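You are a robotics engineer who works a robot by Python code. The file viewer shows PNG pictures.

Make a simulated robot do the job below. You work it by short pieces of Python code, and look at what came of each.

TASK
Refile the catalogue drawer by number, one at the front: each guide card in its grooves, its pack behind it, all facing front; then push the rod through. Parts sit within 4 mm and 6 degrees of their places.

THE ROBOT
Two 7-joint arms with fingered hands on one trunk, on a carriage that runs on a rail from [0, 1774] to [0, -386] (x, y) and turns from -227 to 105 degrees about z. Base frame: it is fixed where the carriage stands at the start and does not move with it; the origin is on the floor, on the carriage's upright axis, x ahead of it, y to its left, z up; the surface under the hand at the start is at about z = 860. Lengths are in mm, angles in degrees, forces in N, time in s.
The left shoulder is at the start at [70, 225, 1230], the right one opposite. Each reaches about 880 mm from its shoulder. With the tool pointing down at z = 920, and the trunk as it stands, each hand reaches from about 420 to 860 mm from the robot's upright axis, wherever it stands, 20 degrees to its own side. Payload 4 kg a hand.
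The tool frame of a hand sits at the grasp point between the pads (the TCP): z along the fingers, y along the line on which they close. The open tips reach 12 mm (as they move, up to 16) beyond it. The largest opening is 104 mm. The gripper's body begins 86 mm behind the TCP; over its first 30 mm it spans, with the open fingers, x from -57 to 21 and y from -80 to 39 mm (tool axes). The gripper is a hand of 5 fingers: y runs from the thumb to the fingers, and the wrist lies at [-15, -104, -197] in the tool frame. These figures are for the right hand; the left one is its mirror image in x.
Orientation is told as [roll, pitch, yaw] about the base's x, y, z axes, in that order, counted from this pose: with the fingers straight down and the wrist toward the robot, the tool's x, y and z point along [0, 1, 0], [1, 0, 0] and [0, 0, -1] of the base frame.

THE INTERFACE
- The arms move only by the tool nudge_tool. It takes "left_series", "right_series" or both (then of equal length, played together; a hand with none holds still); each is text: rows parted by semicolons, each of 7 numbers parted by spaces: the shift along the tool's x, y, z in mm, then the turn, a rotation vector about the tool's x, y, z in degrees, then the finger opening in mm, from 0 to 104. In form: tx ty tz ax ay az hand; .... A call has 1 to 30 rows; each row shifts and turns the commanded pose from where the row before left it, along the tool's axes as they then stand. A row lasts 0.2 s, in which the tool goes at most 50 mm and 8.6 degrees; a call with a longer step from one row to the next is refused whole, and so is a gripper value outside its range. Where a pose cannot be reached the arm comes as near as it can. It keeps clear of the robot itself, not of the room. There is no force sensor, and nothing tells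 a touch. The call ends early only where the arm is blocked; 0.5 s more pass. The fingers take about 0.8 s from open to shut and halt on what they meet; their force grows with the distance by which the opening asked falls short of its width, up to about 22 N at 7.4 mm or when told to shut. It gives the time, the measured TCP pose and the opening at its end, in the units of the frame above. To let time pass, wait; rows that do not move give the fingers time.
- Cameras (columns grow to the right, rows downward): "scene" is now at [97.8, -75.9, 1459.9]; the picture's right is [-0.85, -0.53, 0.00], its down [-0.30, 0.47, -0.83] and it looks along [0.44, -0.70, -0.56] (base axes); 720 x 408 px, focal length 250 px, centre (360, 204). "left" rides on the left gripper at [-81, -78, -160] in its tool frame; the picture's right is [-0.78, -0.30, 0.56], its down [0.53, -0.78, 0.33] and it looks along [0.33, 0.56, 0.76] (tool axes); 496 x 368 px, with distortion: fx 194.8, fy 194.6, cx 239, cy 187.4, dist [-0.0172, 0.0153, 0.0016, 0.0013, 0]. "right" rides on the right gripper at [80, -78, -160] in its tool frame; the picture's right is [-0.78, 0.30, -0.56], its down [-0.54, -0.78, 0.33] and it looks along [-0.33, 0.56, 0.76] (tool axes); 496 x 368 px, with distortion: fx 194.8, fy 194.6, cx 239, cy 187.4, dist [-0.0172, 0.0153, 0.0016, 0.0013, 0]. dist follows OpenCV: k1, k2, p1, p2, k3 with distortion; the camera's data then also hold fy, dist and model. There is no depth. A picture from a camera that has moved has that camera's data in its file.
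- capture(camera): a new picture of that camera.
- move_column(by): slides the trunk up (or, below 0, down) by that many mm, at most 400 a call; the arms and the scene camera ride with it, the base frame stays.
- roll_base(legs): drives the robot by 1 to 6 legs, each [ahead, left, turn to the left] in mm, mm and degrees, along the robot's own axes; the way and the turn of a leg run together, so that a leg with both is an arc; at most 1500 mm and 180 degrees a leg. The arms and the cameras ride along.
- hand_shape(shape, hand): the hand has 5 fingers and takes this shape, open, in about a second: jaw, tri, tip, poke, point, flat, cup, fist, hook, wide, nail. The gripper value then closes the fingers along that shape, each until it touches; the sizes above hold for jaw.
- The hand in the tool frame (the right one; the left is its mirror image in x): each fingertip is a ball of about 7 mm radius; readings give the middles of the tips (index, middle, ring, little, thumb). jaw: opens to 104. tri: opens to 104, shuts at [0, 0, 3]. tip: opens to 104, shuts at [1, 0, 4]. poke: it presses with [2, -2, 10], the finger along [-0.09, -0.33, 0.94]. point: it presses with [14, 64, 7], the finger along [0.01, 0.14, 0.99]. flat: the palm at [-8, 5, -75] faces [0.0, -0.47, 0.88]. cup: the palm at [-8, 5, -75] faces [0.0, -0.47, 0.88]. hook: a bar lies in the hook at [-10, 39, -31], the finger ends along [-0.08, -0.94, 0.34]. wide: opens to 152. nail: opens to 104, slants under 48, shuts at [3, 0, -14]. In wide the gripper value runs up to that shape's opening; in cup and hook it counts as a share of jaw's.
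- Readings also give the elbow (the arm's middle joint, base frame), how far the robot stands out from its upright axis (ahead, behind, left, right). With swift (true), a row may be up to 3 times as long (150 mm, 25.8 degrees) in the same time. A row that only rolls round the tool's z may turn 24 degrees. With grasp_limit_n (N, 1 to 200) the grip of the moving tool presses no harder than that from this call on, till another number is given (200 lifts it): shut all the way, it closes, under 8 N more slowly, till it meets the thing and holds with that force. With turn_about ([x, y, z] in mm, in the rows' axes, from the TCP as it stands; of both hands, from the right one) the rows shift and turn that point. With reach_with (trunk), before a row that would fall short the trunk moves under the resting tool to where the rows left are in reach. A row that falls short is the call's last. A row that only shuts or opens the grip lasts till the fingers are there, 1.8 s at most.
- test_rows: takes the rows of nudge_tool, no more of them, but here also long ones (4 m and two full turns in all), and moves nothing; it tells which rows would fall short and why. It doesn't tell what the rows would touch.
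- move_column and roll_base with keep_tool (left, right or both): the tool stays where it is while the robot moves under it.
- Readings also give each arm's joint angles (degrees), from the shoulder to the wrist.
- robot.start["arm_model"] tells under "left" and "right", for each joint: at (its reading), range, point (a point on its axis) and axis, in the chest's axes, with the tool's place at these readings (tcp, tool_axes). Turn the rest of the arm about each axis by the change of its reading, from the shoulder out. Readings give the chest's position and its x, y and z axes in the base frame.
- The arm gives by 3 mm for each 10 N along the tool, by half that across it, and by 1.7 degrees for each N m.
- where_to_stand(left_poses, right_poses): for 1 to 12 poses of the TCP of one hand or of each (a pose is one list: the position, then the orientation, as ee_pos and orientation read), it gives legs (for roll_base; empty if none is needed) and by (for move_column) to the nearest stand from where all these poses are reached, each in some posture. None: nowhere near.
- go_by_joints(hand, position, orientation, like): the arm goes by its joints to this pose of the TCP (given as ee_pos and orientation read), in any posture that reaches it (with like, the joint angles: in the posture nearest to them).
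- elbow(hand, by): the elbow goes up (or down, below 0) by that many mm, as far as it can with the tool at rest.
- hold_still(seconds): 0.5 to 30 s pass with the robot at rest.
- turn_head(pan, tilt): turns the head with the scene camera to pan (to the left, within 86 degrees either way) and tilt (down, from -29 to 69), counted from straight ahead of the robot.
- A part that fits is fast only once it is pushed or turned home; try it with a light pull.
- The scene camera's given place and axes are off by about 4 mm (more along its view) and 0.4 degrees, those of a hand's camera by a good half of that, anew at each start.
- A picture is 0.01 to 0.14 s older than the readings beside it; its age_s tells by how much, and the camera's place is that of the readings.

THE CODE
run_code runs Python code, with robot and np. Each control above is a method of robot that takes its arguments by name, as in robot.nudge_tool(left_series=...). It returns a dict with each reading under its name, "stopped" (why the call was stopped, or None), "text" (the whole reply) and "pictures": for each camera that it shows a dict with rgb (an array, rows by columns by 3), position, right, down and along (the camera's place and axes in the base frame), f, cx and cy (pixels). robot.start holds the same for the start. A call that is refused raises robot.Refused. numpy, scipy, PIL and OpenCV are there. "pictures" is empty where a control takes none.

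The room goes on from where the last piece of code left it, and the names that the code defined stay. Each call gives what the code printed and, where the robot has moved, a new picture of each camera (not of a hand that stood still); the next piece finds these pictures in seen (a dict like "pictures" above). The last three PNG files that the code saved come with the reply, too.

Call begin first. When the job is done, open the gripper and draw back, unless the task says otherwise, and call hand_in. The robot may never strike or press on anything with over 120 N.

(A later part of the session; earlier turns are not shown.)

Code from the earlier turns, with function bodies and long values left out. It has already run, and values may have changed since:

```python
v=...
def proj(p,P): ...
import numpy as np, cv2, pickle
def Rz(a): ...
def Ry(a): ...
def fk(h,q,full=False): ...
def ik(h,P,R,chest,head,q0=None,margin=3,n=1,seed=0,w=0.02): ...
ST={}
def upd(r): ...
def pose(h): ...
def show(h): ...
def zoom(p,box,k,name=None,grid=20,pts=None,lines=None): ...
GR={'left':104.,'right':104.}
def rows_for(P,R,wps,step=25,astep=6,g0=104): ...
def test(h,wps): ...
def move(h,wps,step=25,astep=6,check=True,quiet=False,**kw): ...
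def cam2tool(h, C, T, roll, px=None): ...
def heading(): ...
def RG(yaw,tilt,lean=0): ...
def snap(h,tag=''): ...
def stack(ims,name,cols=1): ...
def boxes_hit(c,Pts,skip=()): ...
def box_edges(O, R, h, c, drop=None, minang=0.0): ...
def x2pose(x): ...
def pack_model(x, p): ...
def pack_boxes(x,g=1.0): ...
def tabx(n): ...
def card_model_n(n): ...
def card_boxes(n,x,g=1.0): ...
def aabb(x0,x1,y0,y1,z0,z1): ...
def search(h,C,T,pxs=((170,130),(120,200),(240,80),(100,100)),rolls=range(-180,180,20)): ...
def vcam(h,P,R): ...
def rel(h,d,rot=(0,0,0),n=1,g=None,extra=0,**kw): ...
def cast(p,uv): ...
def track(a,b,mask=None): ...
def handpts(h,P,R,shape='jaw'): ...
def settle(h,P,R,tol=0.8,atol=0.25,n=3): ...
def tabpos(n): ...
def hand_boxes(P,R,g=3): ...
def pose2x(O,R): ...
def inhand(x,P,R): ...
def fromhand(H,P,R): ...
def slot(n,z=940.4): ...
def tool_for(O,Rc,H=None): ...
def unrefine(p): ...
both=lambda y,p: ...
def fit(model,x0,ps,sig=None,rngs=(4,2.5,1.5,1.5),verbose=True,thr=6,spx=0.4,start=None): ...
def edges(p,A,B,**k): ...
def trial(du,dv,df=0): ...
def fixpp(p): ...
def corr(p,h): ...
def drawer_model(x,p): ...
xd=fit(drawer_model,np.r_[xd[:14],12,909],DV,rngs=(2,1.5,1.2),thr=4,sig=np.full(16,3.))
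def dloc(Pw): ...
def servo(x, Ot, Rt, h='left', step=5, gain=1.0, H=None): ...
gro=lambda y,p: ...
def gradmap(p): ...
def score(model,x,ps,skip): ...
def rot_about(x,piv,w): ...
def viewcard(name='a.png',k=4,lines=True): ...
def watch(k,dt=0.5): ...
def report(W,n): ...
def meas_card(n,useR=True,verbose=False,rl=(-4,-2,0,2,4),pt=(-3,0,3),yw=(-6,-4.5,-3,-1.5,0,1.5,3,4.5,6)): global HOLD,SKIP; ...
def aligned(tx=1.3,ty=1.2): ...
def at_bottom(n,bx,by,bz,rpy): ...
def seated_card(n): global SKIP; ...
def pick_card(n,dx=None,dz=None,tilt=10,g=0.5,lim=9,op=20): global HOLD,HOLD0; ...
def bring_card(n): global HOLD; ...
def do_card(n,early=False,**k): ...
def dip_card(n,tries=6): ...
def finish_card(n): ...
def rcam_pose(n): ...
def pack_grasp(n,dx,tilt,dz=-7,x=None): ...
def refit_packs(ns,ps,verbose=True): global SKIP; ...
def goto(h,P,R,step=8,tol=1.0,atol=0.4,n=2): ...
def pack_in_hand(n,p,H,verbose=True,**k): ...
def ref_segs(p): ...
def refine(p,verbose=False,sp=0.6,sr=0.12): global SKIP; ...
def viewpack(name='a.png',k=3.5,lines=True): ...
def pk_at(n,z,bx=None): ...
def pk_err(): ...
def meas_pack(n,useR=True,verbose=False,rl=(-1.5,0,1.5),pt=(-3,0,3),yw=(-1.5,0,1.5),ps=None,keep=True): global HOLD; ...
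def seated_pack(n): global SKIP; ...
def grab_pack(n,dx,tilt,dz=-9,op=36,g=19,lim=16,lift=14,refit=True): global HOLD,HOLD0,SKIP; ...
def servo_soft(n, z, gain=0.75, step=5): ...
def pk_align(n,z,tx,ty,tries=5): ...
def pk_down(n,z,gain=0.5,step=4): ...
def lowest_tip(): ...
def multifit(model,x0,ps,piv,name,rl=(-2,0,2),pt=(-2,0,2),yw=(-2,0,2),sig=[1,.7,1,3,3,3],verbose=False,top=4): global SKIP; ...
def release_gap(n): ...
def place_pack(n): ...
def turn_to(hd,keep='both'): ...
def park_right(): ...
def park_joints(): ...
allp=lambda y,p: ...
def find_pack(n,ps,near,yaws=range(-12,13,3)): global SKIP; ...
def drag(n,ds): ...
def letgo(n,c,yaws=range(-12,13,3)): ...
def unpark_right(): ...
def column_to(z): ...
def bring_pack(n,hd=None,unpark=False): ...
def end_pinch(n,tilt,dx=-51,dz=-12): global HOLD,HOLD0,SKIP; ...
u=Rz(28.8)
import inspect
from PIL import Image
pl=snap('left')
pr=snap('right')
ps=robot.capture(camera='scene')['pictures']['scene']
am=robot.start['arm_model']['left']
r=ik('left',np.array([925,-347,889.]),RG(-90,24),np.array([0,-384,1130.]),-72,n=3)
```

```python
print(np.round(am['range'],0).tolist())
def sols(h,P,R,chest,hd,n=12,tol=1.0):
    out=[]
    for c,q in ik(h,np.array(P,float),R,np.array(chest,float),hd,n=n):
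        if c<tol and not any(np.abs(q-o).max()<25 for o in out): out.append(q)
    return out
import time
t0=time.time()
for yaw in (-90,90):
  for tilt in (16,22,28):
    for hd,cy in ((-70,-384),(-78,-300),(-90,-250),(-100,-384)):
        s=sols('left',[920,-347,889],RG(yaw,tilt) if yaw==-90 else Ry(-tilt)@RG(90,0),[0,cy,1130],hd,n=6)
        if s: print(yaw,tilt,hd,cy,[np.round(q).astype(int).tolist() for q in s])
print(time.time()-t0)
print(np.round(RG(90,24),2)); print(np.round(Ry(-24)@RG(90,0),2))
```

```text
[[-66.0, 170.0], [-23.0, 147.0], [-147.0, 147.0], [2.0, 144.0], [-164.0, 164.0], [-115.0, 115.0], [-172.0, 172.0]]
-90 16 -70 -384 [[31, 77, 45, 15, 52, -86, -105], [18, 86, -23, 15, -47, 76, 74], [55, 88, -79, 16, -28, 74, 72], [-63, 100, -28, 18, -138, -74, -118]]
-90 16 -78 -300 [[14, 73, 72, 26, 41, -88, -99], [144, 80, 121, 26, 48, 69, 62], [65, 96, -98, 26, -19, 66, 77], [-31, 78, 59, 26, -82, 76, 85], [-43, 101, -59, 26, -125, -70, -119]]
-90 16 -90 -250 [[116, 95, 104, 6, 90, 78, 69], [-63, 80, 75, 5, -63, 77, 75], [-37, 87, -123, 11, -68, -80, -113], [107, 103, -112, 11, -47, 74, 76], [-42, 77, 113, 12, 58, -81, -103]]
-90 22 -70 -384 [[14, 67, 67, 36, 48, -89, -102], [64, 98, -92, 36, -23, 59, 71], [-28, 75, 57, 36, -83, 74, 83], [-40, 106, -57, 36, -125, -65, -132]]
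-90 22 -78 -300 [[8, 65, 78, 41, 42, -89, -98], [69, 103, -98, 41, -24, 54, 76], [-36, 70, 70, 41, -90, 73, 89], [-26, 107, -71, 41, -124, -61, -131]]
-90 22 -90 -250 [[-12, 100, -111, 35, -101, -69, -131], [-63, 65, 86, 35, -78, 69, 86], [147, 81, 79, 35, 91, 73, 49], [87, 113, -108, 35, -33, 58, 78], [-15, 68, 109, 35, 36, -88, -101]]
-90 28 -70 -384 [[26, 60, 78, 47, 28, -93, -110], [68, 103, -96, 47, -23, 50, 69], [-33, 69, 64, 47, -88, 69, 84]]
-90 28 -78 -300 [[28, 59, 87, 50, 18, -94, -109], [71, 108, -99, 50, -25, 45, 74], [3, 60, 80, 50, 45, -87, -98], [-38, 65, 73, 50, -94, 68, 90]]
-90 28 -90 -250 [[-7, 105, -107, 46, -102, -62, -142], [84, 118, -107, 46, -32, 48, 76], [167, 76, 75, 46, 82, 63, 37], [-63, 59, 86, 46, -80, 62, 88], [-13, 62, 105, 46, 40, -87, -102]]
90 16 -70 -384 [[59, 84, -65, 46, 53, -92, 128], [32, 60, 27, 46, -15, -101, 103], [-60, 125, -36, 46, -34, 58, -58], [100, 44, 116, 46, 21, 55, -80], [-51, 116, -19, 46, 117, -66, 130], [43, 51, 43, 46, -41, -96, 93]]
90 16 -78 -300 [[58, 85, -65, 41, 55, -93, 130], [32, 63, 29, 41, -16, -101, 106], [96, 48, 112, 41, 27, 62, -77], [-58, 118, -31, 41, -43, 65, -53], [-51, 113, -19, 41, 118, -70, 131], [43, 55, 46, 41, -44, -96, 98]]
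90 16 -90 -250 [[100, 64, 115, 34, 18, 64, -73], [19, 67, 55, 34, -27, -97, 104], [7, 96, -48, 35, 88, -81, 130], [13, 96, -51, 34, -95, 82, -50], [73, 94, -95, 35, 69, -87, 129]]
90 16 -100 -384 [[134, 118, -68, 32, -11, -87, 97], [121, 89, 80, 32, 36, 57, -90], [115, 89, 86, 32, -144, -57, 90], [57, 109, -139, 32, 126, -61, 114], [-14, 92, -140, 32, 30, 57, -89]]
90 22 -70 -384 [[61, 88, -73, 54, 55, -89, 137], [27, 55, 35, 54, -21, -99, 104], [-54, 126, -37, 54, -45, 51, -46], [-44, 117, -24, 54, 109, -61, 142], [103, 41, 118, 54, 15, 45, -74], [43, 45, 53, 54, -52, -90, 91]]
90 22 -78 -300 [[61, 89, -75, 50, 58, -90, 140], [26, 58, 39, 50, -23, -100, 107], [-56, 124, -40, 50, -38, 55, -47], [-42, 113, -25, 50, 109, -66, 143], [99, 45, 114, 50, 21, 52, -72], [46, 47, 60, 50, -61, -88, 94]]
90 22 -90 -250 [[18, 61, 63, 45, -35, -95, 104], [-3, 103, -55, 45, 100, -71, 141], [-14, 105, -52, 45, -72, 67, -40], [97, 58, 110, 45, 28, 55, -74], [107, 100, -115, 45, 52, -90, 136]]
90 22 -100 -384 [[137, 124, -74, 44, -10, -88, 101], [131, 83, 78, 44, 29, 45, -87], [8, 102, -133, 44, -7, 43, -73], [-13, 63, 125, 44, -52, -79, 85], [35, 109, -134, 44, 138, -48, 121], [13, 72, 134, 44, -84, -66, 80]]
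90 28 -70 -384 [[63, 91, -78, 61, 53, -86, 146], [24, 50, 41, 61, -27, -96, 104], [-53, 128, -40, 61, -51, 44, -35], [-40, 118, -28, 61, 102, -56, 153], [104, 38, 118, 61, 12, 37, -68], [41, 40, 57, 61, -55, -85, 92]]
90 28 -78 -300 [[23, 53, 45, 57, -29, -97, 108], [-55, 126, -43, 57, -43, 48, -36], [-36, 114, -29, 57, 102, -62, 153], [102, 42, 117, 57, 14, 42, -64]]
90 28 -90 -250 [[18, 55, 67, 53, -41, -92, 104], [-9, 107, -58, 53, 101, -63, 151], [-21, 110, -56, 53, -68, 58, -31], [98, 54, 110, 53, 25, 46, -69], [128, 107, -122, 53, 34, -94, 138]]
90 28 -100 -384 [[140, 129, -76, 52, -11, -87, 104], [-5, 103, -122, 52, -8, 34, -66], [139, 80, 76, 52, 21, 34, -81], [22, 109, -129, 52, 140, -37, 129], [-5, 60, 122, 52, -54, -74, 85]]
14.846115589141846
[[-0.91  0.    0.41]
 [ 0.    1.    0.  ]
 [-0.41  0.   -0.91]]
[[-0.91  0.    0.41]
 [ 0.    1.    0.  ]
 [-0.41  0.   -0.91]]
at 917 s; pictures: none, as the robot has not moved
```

```python
for tilt in (0,5,10):
    for hd,cy in ((-60,-384),(-68,-384),(-76,-384)):
        s=ik('left',np.array([925,-347,889.]),RG(90,tilt),np.array([0,cy,1130.]),hd,q0=np.array([59,84,-65,46,53,-92,128.]))
        print(tilt,hd,cy,round(s[0][0],2),np.round(s[0][1]).astype(int).tolist())
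for hd in (-60,-68,-76):
    for y in (-945,-800):
        s=ik('left',np.array([526,y,881.]),Rz(-90)@RG(90,8),np.array([0,-384,1130.]),hd,q0=np.array([51,115,-64,85,131,-46,-20.]))
        print('ins',hd,y,round(s[0][0],2),np.round(s[0][1]).astype(int).tolist())
import itertools
FB=np.array(list(itertools.product((-58,28),(-52,41),(-129,-12))),float)
qr=np.array(ST['right_joint angles'])
for C in ([310,-850,900],[330,-870,930],[300,-820,900]):
  for roll in (-60,-30,0,30,60):
    P,R=cam2tool('right',np.array(C,float),np.array([526,-750,878.]),roll,px=(140,90))
    W=P+FB@R.T
    s=ik('right',P,R,np.array([0,-384,1130.]),-66.6,q0=qr)
    print(C,roll,np.round(P),'box',np.round(W.min(0)),np.round(W.max(0)),round(s[0][0],2),np.round(s[0][1]).astype(int).tolist())
```

```text
0 -60 -384 24.6 [82, 53, -66, 7, 36, -93, 103]
0 -68 -384 16.75 [80, 64, -69, 7, 42, -92, 101]
0 -76 -384 13.7 [74, 74, -65, 7, 43, -91, 99]
5 -60 -384 11.22 [82, 53, -70, 7, 39, -91, 106]
5 -68 -384 3.26 [80, 64, -72, 7, 43, -90, 104]
5 -76 -384 0.25 [73, 75, -68, 9, 47, -89, 103]
10 -60 -384 0.05 [80, 57, -72, 17, 42, -91, 113]
10 -68 -384 0.02 [70, 73, -66, 29, 46, -94, 116]
10 -76 -384 0.01 [57, 86, -66, 33, 59, -90, 117]
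ins -60 -945 137.3 [-63, 144, 48, 94, 71, -60, 124]
ins -60 -800 29.93 [-63, 144, 45, 102, 69, -70, 132]
ins -68 -945 79.81 [-63, 144, 43, 89, 74, -63, 126]
ins -68 -800 0.04 [-56, 144, 31, 104, 73, -66, 138]
ins -76 -945 24.92 [-63, 144, 36, 84, 79, -65, 127]
ins -76 -800 0.04 [-44, 144, 11, 110, 75, -57, 144]
[310, -850, 900] -60 [ 496. -910.  895.] box [ 358. -982.  854.] [ 519. -848. 1023.] 0.03 [77, -7, -106, 37, 29, 33, 33]
[310, -850, 900] -30 [ 484. -900.  828.] box [ 358. -980.  799.] [ 516. -871.  953.] 0.1 [73, -15, -117, 19, 25, 41, 71]
[310, -850, 900] 0 [ 461. -860.  777.] box [ 350. -980.  732.] [ 493. -830.  903.] 0.4 [67, -18, -122, 10, 18, 48, 105]
[310, -850, 900] 30 [ 432. -802.  755.] box [ 326. -946.  708.] [ 468. -776.  851.] 0.05 [49, -13, -44, 30, 99, -54, -26]
[310, -850, 900] 60 [ 405. -741.  769.] box [ 294. -879.  705.] [ 446. -729.  837.] 0.02 [43, -5, -54, 47, 103, -56, 10]
[330, -870, 930] -60 [ 520. -909.  906.] box [ 385. -984.  871.] [ 553. -851. 1043.] 5.36 [76, -20, -96, 11, -4, 48, 54]
[330, -870, 930] -30 [ 500. -905.  840.] box [ 381. -993.  820.] [ 541. -871.  971.] 18.74 [73, -20, -96, 9, -14, 48, 86]
[330, -870, 930] 0 [ 466. -872.  790.] box [ 370. -988.  754.] [ 505. -848.  922.] 17.27 [67, -20, -67, 8, 127, -53, -62]
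[330, -870, 930] 30 [ 428. -819.  769.] box [ 338. -962.  730.] [ 470. -796.  871.] 2.08 [63, -20, -48, 8, 102, -62, -33]
[330, -870, 930] 60 [ 396. -760.  783.] box [ 298. -904.  720.] [ 442. -750.  865.] 0.02 [51, -7, -56, 41, 100, -65, 12]
[300, -820, 900] -60 [ 476. -904.  894.] box [ 342. -972.  854.] [ 495. -832. 1023.] 0.01 [73, 2, -96, 56, 34, 16, 17]
[300, -820, 900] -30 [ 466. -892.  828.] box [ 341. -958.  799.] [ 490. -864.  953.] 0.02 [75, -2, -111, 48, 40, 20, 50]
[300, -820, 900] 0 [ 448. -850.  777.] box [ 329. -965.  732.] [ 477. -814.  903.] 0.03 [75, -5, -123, 45, 42, 25, 84]
[300, -820, 900] 30 [ 427. -789.  755.] box [ 308. -929.  708.] [ 462. -756.  851.] 0.03 [44, -4, -56, 50, 98, -40, -10]
[300, -820, 900] 60 [ 408. -724.  769.] box [ 285. -858.  705.] [ 446. -707.  837.] 0.02 [40, 0, -61, 61, 100, -42, 21]
at 917 s; pictures: none, as the robot has not moved
```

```python
def trace(h,wps,q0,chest,hd,n=8):
    q=np.array(q0,float); out=[]
    from scipy.spatial.transform import Rotation as Ro, Slerp
    for (P0,R0),(P1,R1) in zip(wps[:-1],wps[1:]):
        sl=Slerp([0,1],Ro.from_matrix([R0,R1])); worst=0
        for s in np.linspace(0,1,n+1)[1:]:
            c,q=ik(h,np.array(P0)*(1-s)+np.array(P1)*s,sl(s).as_matrix(),np.array(chest,float),hd,q0=q)[0]; worst=max(worst,c)
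        out.append((round(worst,2),np.round(q).astype(int).tolist()))
    return out
Rp=RG(90,10); Ri=Rz(-90)@Rp
A=np.array
for hd in (-68,-74):
    wps=[pose('left'),(A([760,-500,1060.]),RG(0,0)),(A([860,-380,1000.]),Rp),(A([925,-347,889.]),Rp),(A([900,-360,1000.]),Rp),(A([740,-720,1050.]),Rz(-55)@Rp),(A([526,-945,1000.]),Ri),(A([526,-945,881.]),Ri),(A([526,-800,881.]),Ri)]
    for o in trace('left',wps,ST['left_joint angles'],[0,-384,1140],hd): print(hd,o)
```

```text
-68 (np.float64(0.02), [-1, 144, -38, 100, 107, -37, 70])
-68 (np.float64(0.0), [-35, 132, -34, 60, 128, -73, 126])
-68 (np.float64(8.44), [-63, 115, 0, 36, 114, -74, 123])
-68 (np.float64(2.87), [-38, 119, -12, 44, 108, -84, 122])
-68 (np.float64(0.0), [-39, 144, 9, 74, 104, -72, 118])
-68 (np.float64(45.83), [-63, 144, 57, 83, 75, -77, 117])
-68 (np.float64(79.69), [-63, 144, 41, 90, 73, -61, 129])
-68 (np.float64(66.27), [-60, 140, 36, 105, 67, -69, 140])
-74 (np.float64(0.02), [8, 144, -49, 102, 105, -37, 69])
-74 (np.float64(0.0), [-25, 128, -46, 62, 126, -72, 126])
-74 (np.float64(0.01), [-62, 112, -18, 31, 130, -70, 116])
-74 (np.float64(0.01), [-31, 122, -41, 47, 127, -75, 118])
-74 (np.float64(0.0), [-31, 144, -7, 79, 109, -66, 118])
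-74 (np.float64(2.03), [-63, 144, 53, 77, 77, -80, 116])
-74 (np.float64(38.52), [-63, 144, 36, 86, 76, -63, 130])
-74 (np.float64(25.53), [-54, 133, 28, 110, 65, -69, 142])
at 917 s; pictures: none, as the robot has not moved
```

```python
f=fk('left',np.array(ST['left_joint angles']),full=True)
print(type(f),len(f),[np.shape(x) for x in f])
print(ST['chest position'],ST['chest axes'],ST['left_elbow'])
print(np.round(f[2],0))
```

```text
<class 'tuple'> 3 [(3,), (3, 3), (7, 3)]
[-0.3, -383.9, 1168.2] [[0.3972, -0.9177, -0.0001], [0.9177, 0.3972, 0.0001], [0.0, -0.0001, 1.0]] [483.5, -147.0, 1255.1]
[[ 70. 155.   0.]
 [ 70. 225.   0.]
 [ 36. 317.  28.]
 [-26. 540.  88.]
 [ 55. 605.  79.]
 [244. 707.  46.]
 [281. 708.   5.]]
at 917 s; pictures: none, as the robot has not moved
```

```python
def jp(h,q,chest,hd):
    return np.array(chest,float)+fk(h,np.array(q,float),full=True)[2]@Rz(hd).T
print(np.round(jp('left',ST['left_joint angles'],ST['chest position'],heading())))
for hd in (-70,-80):
  for nm,R in (('yaw0',Ri),('yaw180',Rz(-90)@RG(-90,20))):
    for q in sols('left',[526,-945,881],R,[0,-384,1140],hd,n=24):
        J=jp('left',q,[0,-384,1140],hd)
        print(hd,nm,np.round(q).astype(int).tolist(),'elb',np.round(J[3]),'wr',np.round(J[5]))
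```

```text
[[ 170. -387. 1168.]
 [ 234. -359. 1168.]
 [ 305. -291. 1196.]
 [ 485. -146. 1257.]
 [ 577. -194. 1247.]
 [ 746. -327. 1215.]
 [ 761. -360. 1173.]]
-70 yaw0 [53, 17, -27, 71, -3, -102, 82] elb [ 414. -597.  957.] wr [ 422. -896. 1073.]
-70 yaw0 [54, -19, 29, 71, 121, 81, -131] elb [ 232. -663.  961.] wr [ 422. -896. 1073.]
-70 yaw0 [63, 28, -53, 71, -159, 99, -83] elb [ 469. -585. 1011.] wr [ 422. -896. 1073.]
-70 yaw0 [54, -20, 31, 71, -61, -80, 49] elb [ 228. -664.  964.] wr [ 422. -896. 1073.]
-70 yaw0 [72, 32, -70, 71, 34, -95, 106] elb [ 489. -583. 1053.] wr [ 422. -896. 1073.]
-70 yaw0 [95, 32, -111, 71, -119, 80, -61] elb [ 493. -595. 1158.] wr [ 422. -896. 1073.]
-70 yaw0 [49, 0, -1, 71, -30, -96, 64] elb [ 329. -624.  930.] wr [ 422. -896. 1073.]
-70 yaw0 [49, 8, -12, 71, 161, 100, -109] elb [ 367. -611.  935.] wr [ 422. -896. 1073.]
-70 yaw180 [87, 7, 105, 22, 115, 99, 35] elb [ 407. -666. 1115.] wr [ 630. -892. 1072.]
-70 yaw180 [83, 7, 84, 22, -43, -102, -142] elb [ 405. -665. 1099.] wr [ 630. -892. 1072.]
-70 yaw180 [81, 27, -76, 22, -61, 89, 55] elb [ 471. -614. 1096.] wr [ 630. -892. 1072.]
-70 yaw180 [74, 23, -32, 22, -102, 96, 56] elb [ 457. -622. 1071.] wr [ 630. -892. 1072.]
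-70 yaw180 [73, 15, 13, 22, 33, -103, -129] elb [ 431. -640. 1063.] wr [ 630. -892. 1072.]
-70 yaw180 [73, 20, -16, 22, 62, -99, -125] elb [ 449. -628. 1065.] wr [ 630. -892. 1072.]
-70 yaw180 [93, 11, 144, 22, 75, 91, 34] elb [ 421. -658. 1139.] wr [ 630. -892. 1072.]
-80 yaw0 [44, 29, -19, 83, 0, -106, 82] elb [ 431. -605.  939.] wr [ 422. -896. 1073.]
-80 yaw0 [46, -6, 26, 83, -49, -90, 48] elb [ 251. -672.  919.] wr [ 422. -896. 1073.]
-80 yaw0 [52, -14, 38, 83, 120, 82, -138] elb [ 209. -692.  946.] wr [ 422. -896. 1073.]
-80 yaw0 [54, 43, -43, 83, -158, 103, -81] elb [ 488. -591.  999.] wr [ 422. -896. 1073.]
-80 yaw0 [70, 50, -71, 83, 39, -96, 111] elb [ 516. -590. 1067.] wr [ 422. -896. 1073.]
-80 yaw0 [86, 51, -95, 83, -129, 89, -61] elb [ 521. -595. 1121.] wr [ 422. -896. 1073.]
-80 yaw0 [-63, 144, 30, 83, -100, 63, -49] elb [ 467. -634. 1252.] wr [ 422. -896. 1073.]
-80 yaw0 [-63, 144, 30, 83, 80, -63, 131] elb [ 467. -634. 1253.] wr [ 422. -896. 1073.]
-80 yaw0 [108, -20, 131, 83, -139, -25, 53] elb [ 188. -740. 1227.] wr [ 422. -896. 1073.]
-80 yaw180 [93, 10, 115, 45, 102, 101, 20] elb [ 366. -727. 1149.] wr [ 630. -892. 1072.]
-80 yaw180 [84, 8, 94, 45, -55, -109, -156] elb [ 356. -730. 1106.] wr [ 630. -892. 1072.]
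-80 yaw180 [58, 29, 8, 45, 52, -110, -119] elb [ 443. -642.  998.] wr [ 630. -892. 1072.]
-80 yaw180 [68, 48, -52, 45, -74, 89, 66] elb [ 511. -594. 1060.] wr [ 630. -892. 1072.]
-80 yaw180 [83, 51, -90, 45, -47, 79, 60] elb [ 522. -593. 1112.] wr [ 630. -892. 1072.]
-80 yaw180 [103, 18, 144, 45, 71, 88, 21] elb [ 402. -705. 1196.] wr [ 630. -892. 1072.]
-80 yaw180 [61, 42, -28, 45, 87, -97, -113] elb [ 492. -605. 1029.] wr [ 630. -892. 1071.]
at 917 s; pictures: none, as the robot has not moved
```

```python
turn_to(-73,keep=None); print(heading())
r=robot.move_column(by=1145-ST['chest position'][2]); upd(r)
show('left'); show('right')
Pc,Rc=cam2tool('right',A([300,-825,905.]),A([526,-750,878.]),0,px=(140,90))
P0,R0=pose('right')
from scipy.spatial.transform import Rotation as Ro, Slerp
sl=Slerp([0,1],Ro.from_matrix([R0,Rc]))
wr=[(A([440,-890,900.]),sl(0.5).as_matrix()),(Pc,Rc)]
print(trace('right',[(P0,R0)]+wr,ST['right_joint angles'],ST['chest position'],heading()))
print(test('right',wr))
for P,R in [(P0,R0)]+wr:
    W=P+FB@R.T; print(np.round(P),np.round(W.min(0)),np.round(W.max(0)),'cam',np.round(P+R@A([80,-78,-160])),'wrist',np.round(P+R@A([-15,-104,-197])))
```

```text
heading -73.0 None [-0.6, -383.9, 1168.2]
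-72.98025705202822
left pos [788.4, -519.6, 1001.7] ori [20.0, 0.1, -96.5] open 30.3 q [51.4, 115.3, -64.9, 84.9, 131.3, -45.9, -70.3] elb [509.5, -200.7, 1233.7] chest [0.8, -383.9, 1147.1] t 919.9 stop None
right pos [427.0, -855.1, 1007.5] ori [-15.4, -42.9, 7.4] open 0.0 q [77.4, 4.7, -85.1, 80.4, 43.7, -12.5, 22.3] elb [-103.1, -836.9, 1071.7] chest [0.8, -383.9, 1147.1] t 919.9 stop None
[(np.float64(0.01), [90, -8, -125, 54, 59, 20, 57]), (np.float64(0.17), [68, -20, -124, 21, 23, 36, 101])]
every row is in reach
right fingertips at the last pose, as now bent (base frame): [[288.0, -836.0, 885.0], [279.0, -846.0, 877.0], [270.0, -859.0, 875.0], [264.0, -871.0, 874.0], [312.0, -811.0, 853.0]]
[ 427. -855. 1008.] [ 298. -915.  975.] [ 450. -801. 1138.] cam [ 265. -756. 1052.] wrist [ 216. -844. 1079.]
[ 440. -890.  900.] [ 318. -967.  868.] [ 466. -857. 1030.] cam [ 284. -818.  992.] wrist [ 237. -912.  989.]
[ 446. -853.  779.] [ 330. -969.  735.] [ 476. -817.  907.] cam [ 300. -825.  905.] wrist [ 252. -913.  872.]
at 920 s; pictures: scene, right, left
```

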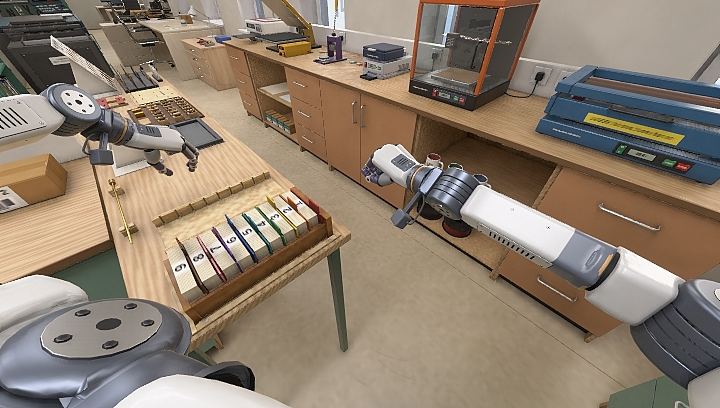

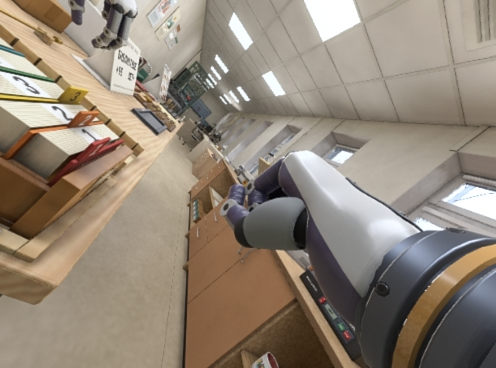

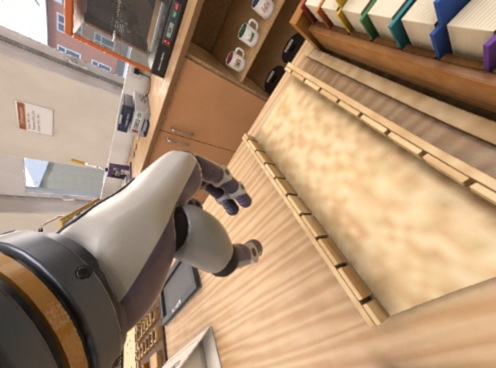

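```python
print(np.round(Pc+A(ST['right_fingertips'])@Rc.T))
print(np.round(P0+A(ST['right_fingertips'])@R0.T))
print(test('right',[(P0+A([0,0,10.]),R0)]))
print(test('right',wr[:1]))
import dis
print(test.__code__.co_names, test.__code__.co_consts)
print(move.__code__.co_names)
```

```text
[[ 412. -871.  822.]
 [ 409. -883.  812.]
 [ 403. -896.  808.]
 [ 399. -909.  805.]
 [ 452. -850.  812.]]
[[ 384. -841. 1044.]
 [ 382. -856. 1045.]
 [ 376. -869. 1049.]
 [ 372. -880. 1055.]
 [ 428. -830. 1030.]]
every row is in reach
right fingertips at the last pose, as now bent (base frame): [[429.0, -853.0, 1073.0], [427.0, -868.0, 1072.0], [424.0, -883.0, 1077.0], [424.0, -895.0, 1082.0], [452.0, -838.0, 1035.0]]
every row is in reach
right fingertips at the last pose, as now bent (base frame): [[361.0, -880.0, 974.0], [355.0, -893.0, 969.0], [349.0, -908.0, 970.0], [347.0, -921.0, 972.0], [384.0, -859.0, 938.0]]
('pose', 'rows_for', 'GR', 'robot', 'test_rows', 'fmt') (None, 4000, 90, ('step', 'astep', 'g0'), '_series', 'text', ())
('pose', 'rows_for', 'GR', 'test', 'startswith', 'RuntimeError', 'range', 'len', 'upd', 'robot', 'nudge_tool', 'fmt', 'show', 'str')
at 920 s; pictures: scene
```

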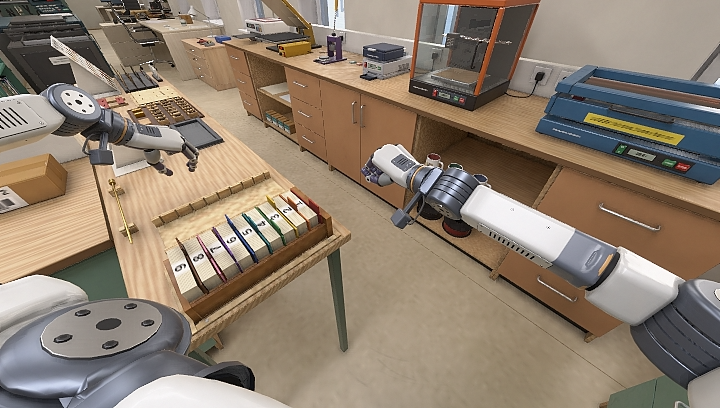

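```python
print(robot.test_rows(right_series="0 0 0 0 0 0 0")['text'])
print(robot.test_rows(left_series="0 0 0 0 0 0 30")['text'])
Pl,Rl=pose('left'); print(np.round(Pl+A(ST['left_fingertips'])@Rl.T))
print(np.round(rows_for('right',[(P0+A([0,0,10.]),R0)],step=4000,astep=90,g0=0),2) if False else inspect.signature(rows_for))
print(np.round(P0),GR)
```

```text
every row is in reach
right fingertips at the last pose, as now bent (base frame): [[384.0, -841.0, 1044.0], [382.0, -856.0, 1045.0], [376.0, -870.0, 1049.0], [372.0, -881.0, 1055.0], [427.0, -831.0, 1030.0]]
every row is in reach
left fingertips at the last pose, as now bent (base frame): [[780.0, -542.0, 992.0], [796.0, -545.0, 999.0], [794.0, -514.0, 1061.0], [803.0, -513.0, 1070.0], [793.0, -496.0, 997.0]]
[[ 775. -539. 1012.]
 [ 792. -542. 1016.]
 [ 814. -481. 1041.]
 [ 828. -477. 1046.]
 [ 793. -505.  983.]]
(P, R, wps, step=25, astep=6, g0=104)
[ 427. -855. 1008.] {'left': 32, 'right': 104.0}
at 920 s; pictures: scene
```

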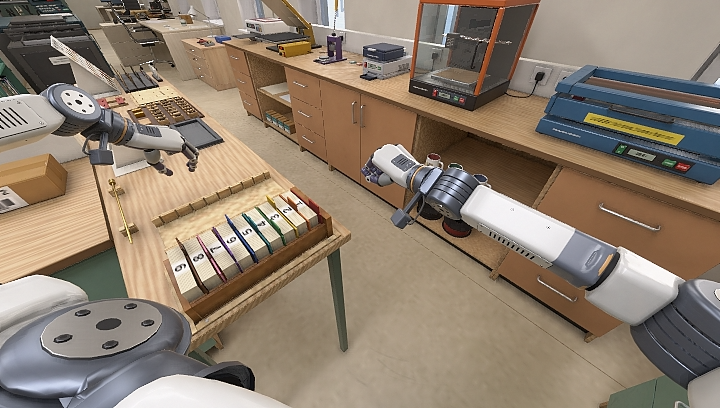

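```python
import types
mine_={'Ro','A','Rp','Ri','Rc','R0','P0','sl','f','r','s','am','trace','sols','jp','FB','qr','W','J','wr','pl','pr','ps','wps','t0','Pc','n','yaw','tilt','hd','cy','y','C','roll','P','R','o','nm','q','Pl','Rl','Slerp','time','dis','itertools','inspect','Image'}
def gl_(co):
    out=set(i.argval for i in dis.get_instructions(co) if i.opname=='LOAD_GLOBAL')
    for c in co.co_consts:
        if isinstance(c,types.CodeType): out|=gl_(c)
    return out
USED={}
for k_,v_ in list(globals().items()):
    if isinstance(v_,types.FunctionType) and v_.__globals__ is globals():
        for g_ in gl_(v_.__code__): USED.setdefault(g_,[]).append(k_)
for k_ in sorted(mine_&set(USED)): print(k_,USED[k_][:12])
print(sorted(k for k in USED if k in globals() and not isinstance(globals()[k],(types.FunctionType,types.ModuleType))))
```

```text
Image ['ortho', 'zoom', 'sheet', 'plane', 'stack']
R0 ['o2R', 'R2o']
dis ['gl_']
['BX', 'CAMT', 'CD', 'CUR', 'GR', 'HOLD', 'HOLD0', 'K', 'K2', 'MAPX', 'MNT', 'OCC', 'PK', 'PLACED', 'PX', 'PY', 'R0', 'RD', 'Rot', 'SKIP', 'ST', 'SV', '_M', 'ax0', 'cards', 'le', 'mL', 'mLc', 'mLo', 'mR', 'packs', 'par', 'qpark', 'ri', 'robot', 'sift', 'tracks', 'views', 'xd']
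at 920 s; pictures: none, as the robot has not moved
```

```python
R0=np.array([[0,1,0],[1,0,0],[0,0,-1.]]).T
Pl,Rl=pose('left'); print(np.round(Pl+A(ST['left_fingertips'])@Rl.T))
Pr_,Rr_=pose('right'); print(np.round(Pr_+A(ST['right_fingertips'])@Rr_.T))
print(np.round(RG(0,0),2)); print(np.round(RG(90,10),2)); print(np.round(Rp,2))
Pc,Rc=cam2tool('right',A([300,-825,905.]),A([526,-750,878.]),0,px=(140,90))
sl=Slerp([0,1],Ro.from_matrix([Rr_,Rc]))
wr=[(A([440,-890,900.]),sl(0.5).as_matrix()),(Pc,Rc)]
print(test('right',wr)); print(np.round(Pc+A(ST['right_fingertips'])@Rc.T))
print(GR, ST['right_shape'], ST['right_opening'])
print([USED[k] for k in ('le','ri','ax0','par')])
```

```text
[[ 780. -542.  994.]
 [ 796. -545. 1000.]
 [ 793. -513. 1062.]
 [ 804. -512. 1073.]
 [ 792. -496.  999.]]
[[ 384. -841. 1044.]
 [ 382. -856. 1045.]
 [ 376. -869. 1049.]
 [ 372. -880. 1055.]
 [ 428. -830. 1030.]]
[[ 0.  1.  0.]
 [ 1.  0.  0.]
 [ 0.  0. -1.]]
[[-0.98  0.    0.17]
 [ 0.    1.    0.  ]
 [-0.17  0.   -0.98]]
[[-0.98  0.    0.17]
 [ 0.    1.    0.  ]
 [-0.17  0.   -0.98]]
every row is in reach
right fingertips at the last pose, as now bent (base frame): [[411.0, -872.0, 822.0], [409.0, -883.0, 813.0], [403.0, -897.0, 808.0], [400.0, -909.0, 805.0], [452.0, -851.0, 812.0]]
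[[ 412. -871.  822.]
 [ 409. -883.  812.]
 [ 403. -896.  808.]
 [ 399. -909.  805.]
 [ 452. -850.  812.]]
{'left': 32, 'right': 104.0} fist 0.0
[['L'], ['Rr'], ['best'], ['find']]
at 920 s; pictures: scene
```

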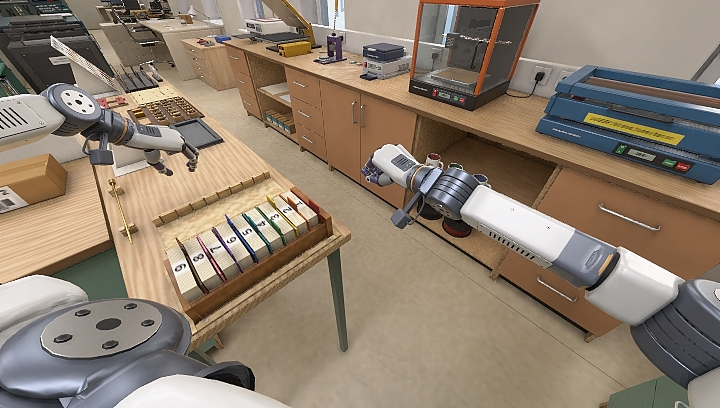

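```python
move('right',wr)
pr=snap('right')
Image.fromarray(pr['rgb']).resize((992,736),Image.LANCZOS).save('r.png')
u,v=proj(pr,A([526,-737.2,878.])); print(u,v)
zoom(pr,(int(u)-60,int(v)-60,int(u)+60,int(v)+60),7,'z.png',pts=[A([526,-737.2,878.])])
```

```text
right pos [446.8, -853.7, 780.4] ori [34.9, -25.6, -20.9] open 0.0 q [62.2, -18.1, -90.9, 21.1, -21.3, 35.8, 113.1] elb [6.0, -745.4, 998.8] chest [0.1, -382.9, 1146.5] t 924.1 stop None
Traceback (most recent call last):
  File "code119", line 4, in <module>
    u,v=proj(pr,A([526,-737.2,878.])); print(u,v)
    ^^^
ValueError: not enough values to unpack (expected 2, got 1)
at 924 s; pictures: scene, right, r.png
```

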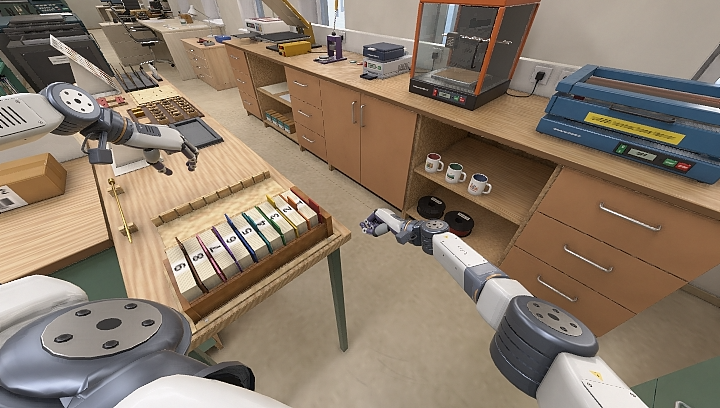

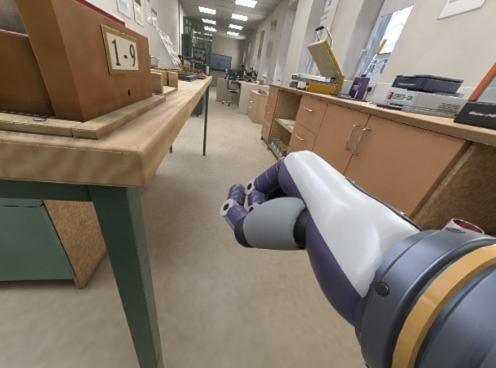

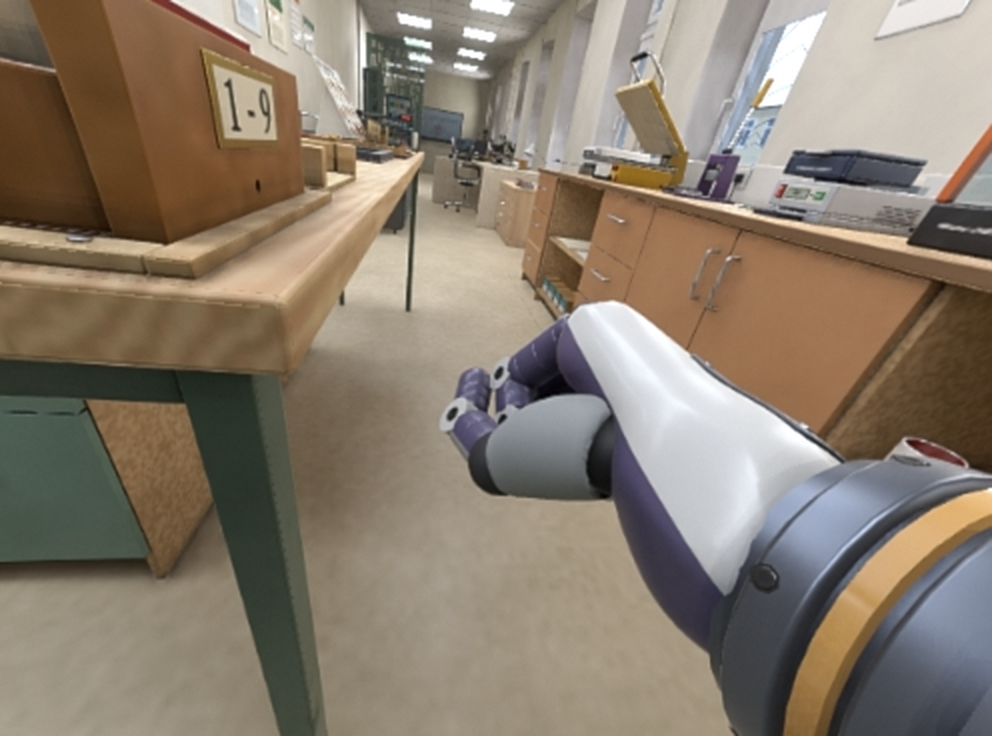

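```python
Hh=A([525.7,-737.2,877.7])
uv=proj(pr,Hh)[0]; print(uv)
ci=[Hh+4*A([np.cos(t),0,np.sin(t)]) for t in np.linspace(0,2*np.pi,9)]
zoom(pr,(95,55,175,125),11,'z.png',grid=10)
zoom(pr,(115,80,145,105),28,'z2.png',grid=10,pts=ci)
```

```text
[128.57  91.63]
at 924 s; pictures: z.png, z2.png
```

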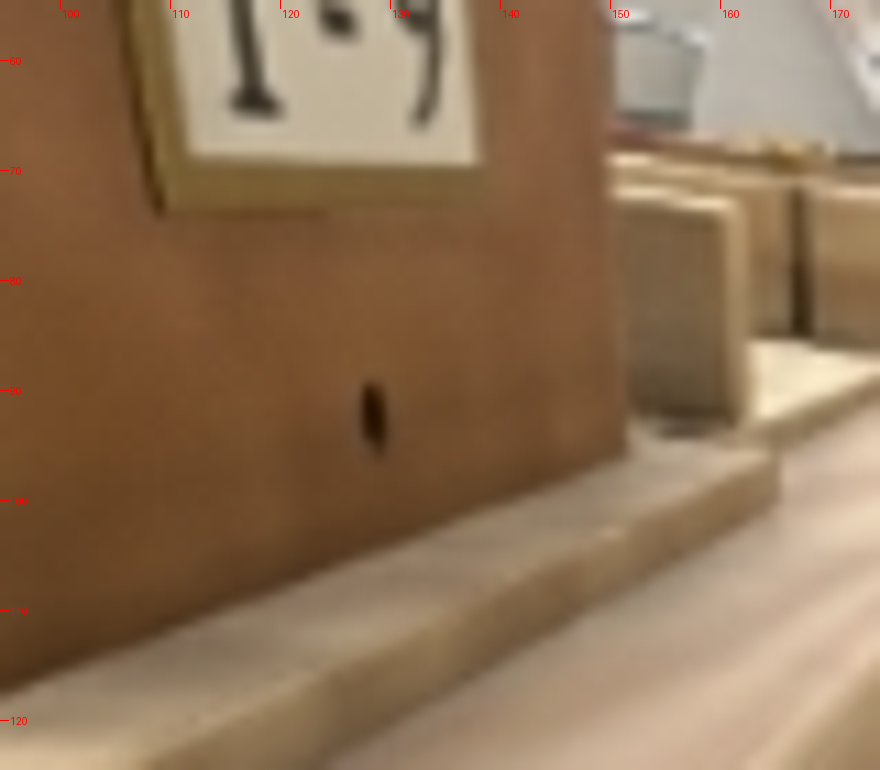

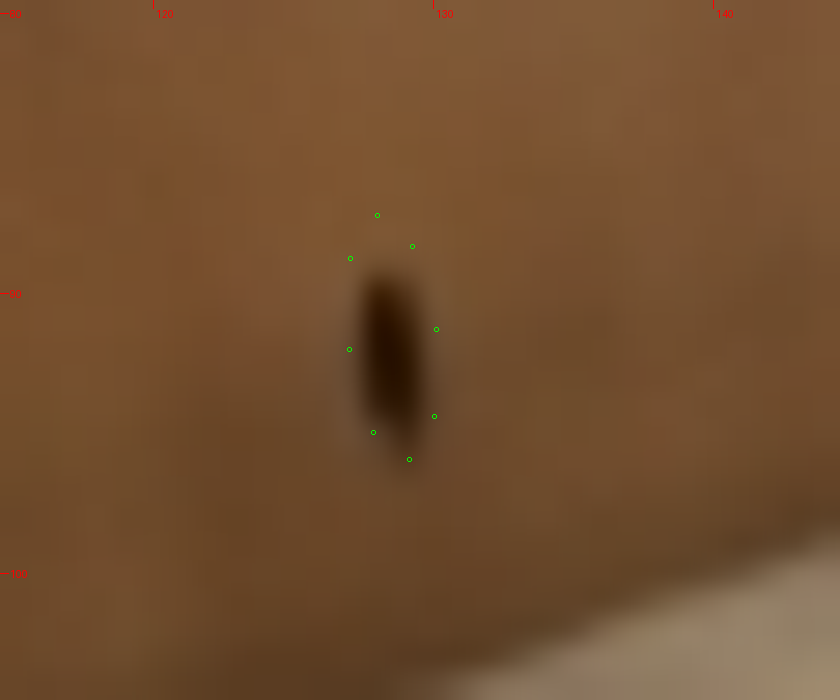

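```python
Rp=RG(90,10); Ri=Rz(-90)@Rp
ch=ST['chest position']; hd=heading()
Ph=A([860,-400,1030.])
for q0_ in ([80,75,-85,60,55,-85,115],[90,75,-100,60,65,-80,120],[60,90,-70,60,65,-85,115]):
    c,qh=ik('left',Ph,Rp,A(ch),hd,q0=A(q0_,float))[0]; print(round(c,2),np.round(qh),'elb',np.round(jp('left',qh,ch,hd)[3]))
qh=ik('left',Ph,Rp,A(ch),hd,q0=A([80,75,-85,60,55,-85,115.]))[0][1]
qa=A(ST['left_joint angles'])
for s_ in np.linspace(0,1,7):
    q=qa*(1-s_)+qh*s_; p_,R_=fk('left',q)[:2]
    Pw=A(ch)+Rz(hd)@p_; Rw=Rz(hd)@R_
    print(np.round(Pw),'cam',np.round(Pw+Rw@A([-81,-78,-160])),'elb',np.round(jp('left',q,ch,hd)[3]))
wps=[(Ph,Rp),(A([925,-347,889.]),Rp),(A([915,-355,1000.]),Rp),(A([780,-700,1050.]),Rz(-50)@Rp),(A([560,-935,1030.]),Ri),(A([526,-945,881.]),Ri),(A([526,-800,881.]),Ri)]
for o in trace('left',wps,qh,ch,hd): print(o, np.round(jp('left',o[1],ch,hd)[3]))
```

```text
15.51 [ 149.   84. -144.   53.   55. -112.  123.] elb [ 569. -323. 1180.]
15.51 [ 149.   84. -144.   53.   55. -112.  123.] elb [ 569. -323. 1180.]
0.04 [  -2.  106.  -11.   60.   76. -104.  131.] elb [ 557. -309. 1233.]
[ 789. -520. 1001.] cam [ 668. -428. 1124.] elb [ 509. -201. 1234.]
[ 775. -489.  944.] cam [ 682. -452. 1112.] elb [ 521. -203. 1188.]
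[ 764. -480.  905.] cam [ 718. -500. 1094.] elb [ 535. -222. 1154.]
[ 769. -481.  889.] cam [ 772. -548. 1073.] elb [ 549. -250. 1135.]
[ 795. -479.  900.] cam [ 838. -570. 1068.] elb [ 560. -281. 1135.]
[ 837. -457.  944.] cam [ 900. -547. 1105.] elb [ 568. -308. 1151.]
[ 874. -404. 1026.] cam [ 928. -482. 1198.] elb [ 569. -323. 1180.]
(np.float64(5.96), [106, 78, -143, 31, 86, -82, 120]) [ 576. -367. 1154.]
(np.float64(0.01), [137, 82, -140, 38, 59, -100, 116]) [ 571. -336. 1180.]
(np.float64(0.01), [129, 63, -133, 71, 70, -96, 115]) [ 560. -430. 1241.]
(np.float64(0.0), [117, 38, -124, 73, 77, -81, 110]) [ 497. -568. 1263.]
(np.float64(0.0), [103, 33, -127, 75, 70, -73, 125]) [ 485. -610. 1201.]
(np.float64(0.0), [113, 54, -134, 109, 59, -79, 137]) [ 549. -497. 1216.]
at 924 s; pictures: none, as the robot has not moved
```

```python
w1=[(A([800,-500,990.]),RG(-50,10)),(A([810,-480,980.]),RG(0,10)),(A([830,-450,975.]),RG(50,10)),(A([860,-400,970.]),Rp)]
print(test('left',w1)[:300])
w2=w1+[(A([925,-347,930.]),Rp),(A([925,-347,889.]),Rp)]
print(test('left',w2)[:400])
w3=w2+[(A([915,-355,1000.]),Rp),(A([780,-700,1030.]),Rz(-50)@Rp),(A([560,-935,1010.]),Ri),(A([526,-945,881.]),Ri),(A([526,-800,881.]),Ri)]
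print(test('left',w3)[:600])
```

```text
every row is in reach
left fingertips at the last pose, as now bent (base frame): [[870.0, -378.0, 965.0], [852.0, -377.0, 963.0], [826.0, -408.0, 1019.0], [813.0, -410.0, 1023.0], [861.0, -425.0, 966.0]]
every row is in reach
left fingertips at the last pose, as now bent (base frame): [[935.0, -325.0, 884.0], [917.0, -324.0, 882.0], [891.0, -355.0, 938.0], [878.0, -357.0, 942.0], [926.0, -372.0, 885.0]]
every row is in reach
left fingertips at the last pose, as now bent (base frame): [[549.0, -810.0, 875.0], [550.0, -792.0, 873.0], [519.0, -766.0, 929.0], [517.0, -753.0, 933.0], [502.0, -801.0, 875.0]]
at 924 s; pictures: scene
```

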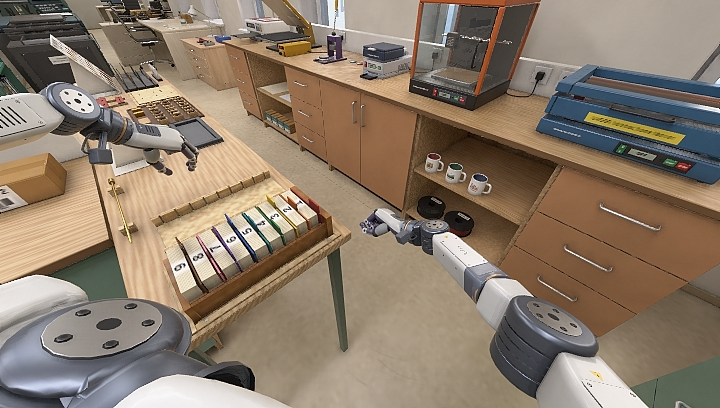

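```python
move('left',w1[:2]); 
move('left',w1[2:])
pa=snap('left')
Image.fromarray(pa['rgb']).resize((992,736),Image.LANCZOS).save('l.png')
```

```text
left pos [810.6, -481.0, 978.4] ori [0.0, -10.2, 0.0] open 30.3 q [39.1, 118.1, -60.5, 102.3, 56.9, -54.2, 86.0] elb [507.6, -216.9, 1263.0] chest [0.0, -384.0, 1143.9] t 928.6 stop None
left pos [859.8, -400.7, 970.2] ori [-9.6, -0.1, 89.8] open 30.3 q [39.3, 91.0, -37.1, 60.9, 55.2, -110.2, 129.2] elb [565.1, -299.8, 1149.7] chest [-0.1, -383.9, 1143.9] t 932.4 stop None
at 932 s; pictures: scene, left, l.png
```

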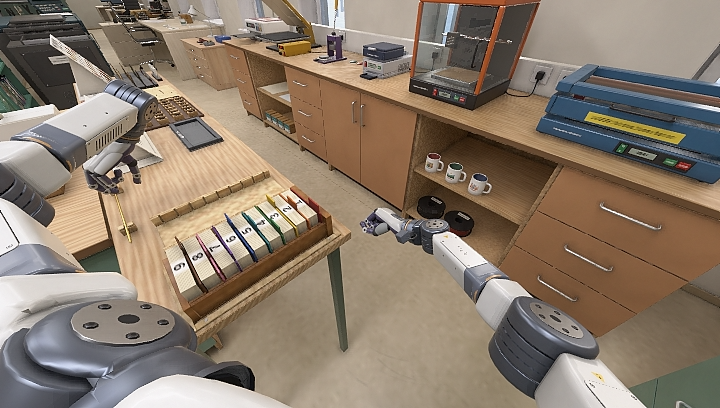

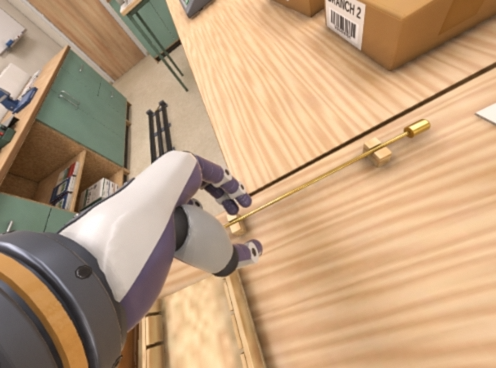

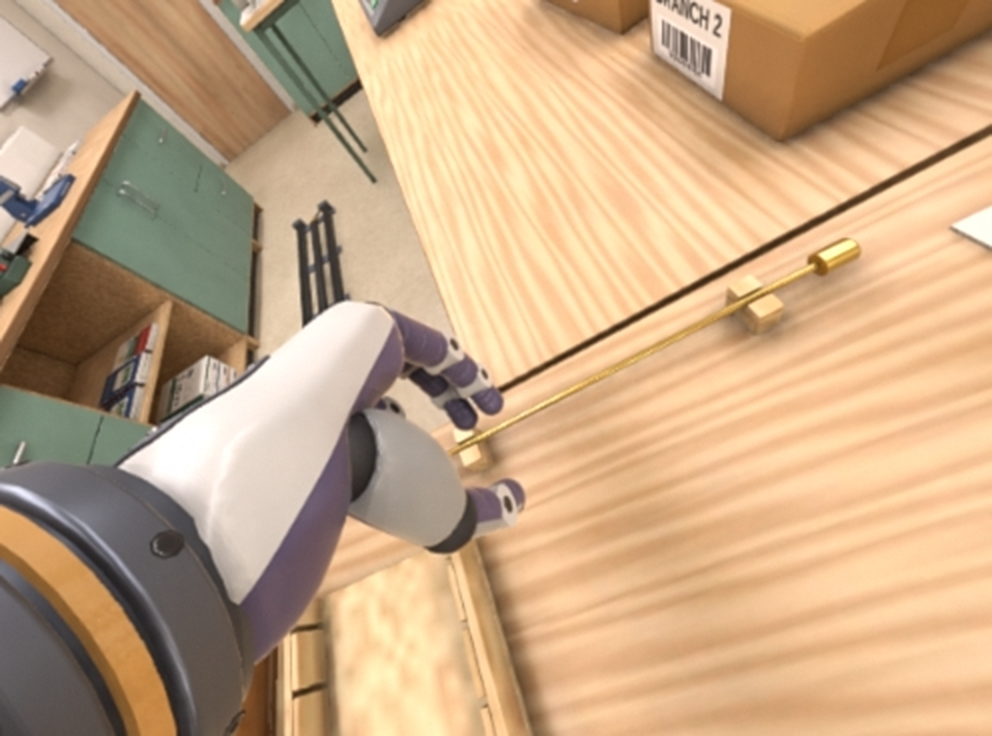

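```python
zoom(pa,(350,105,440,175),10,'z.png',grid=10)
zoom(pl,(370,255,415,290),20,'z2.png',grid=10)
zoom(pl,(215,305,275,345),15,'z3.png',grid=10)
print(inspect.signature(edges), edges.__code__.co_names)
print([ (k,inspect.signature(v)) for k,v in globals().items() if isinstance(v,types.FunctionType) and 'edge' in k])
```

```text
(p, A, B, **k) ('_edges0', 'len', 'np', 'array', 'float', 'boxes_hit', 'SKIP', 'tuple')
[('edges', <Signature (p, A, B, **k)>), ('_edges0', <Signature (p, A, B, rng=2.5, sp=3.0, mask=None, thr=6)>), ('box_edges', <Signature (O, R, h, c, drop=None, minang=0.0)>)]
at 932 s; pictures: z.png, z2.png, z3.png
```

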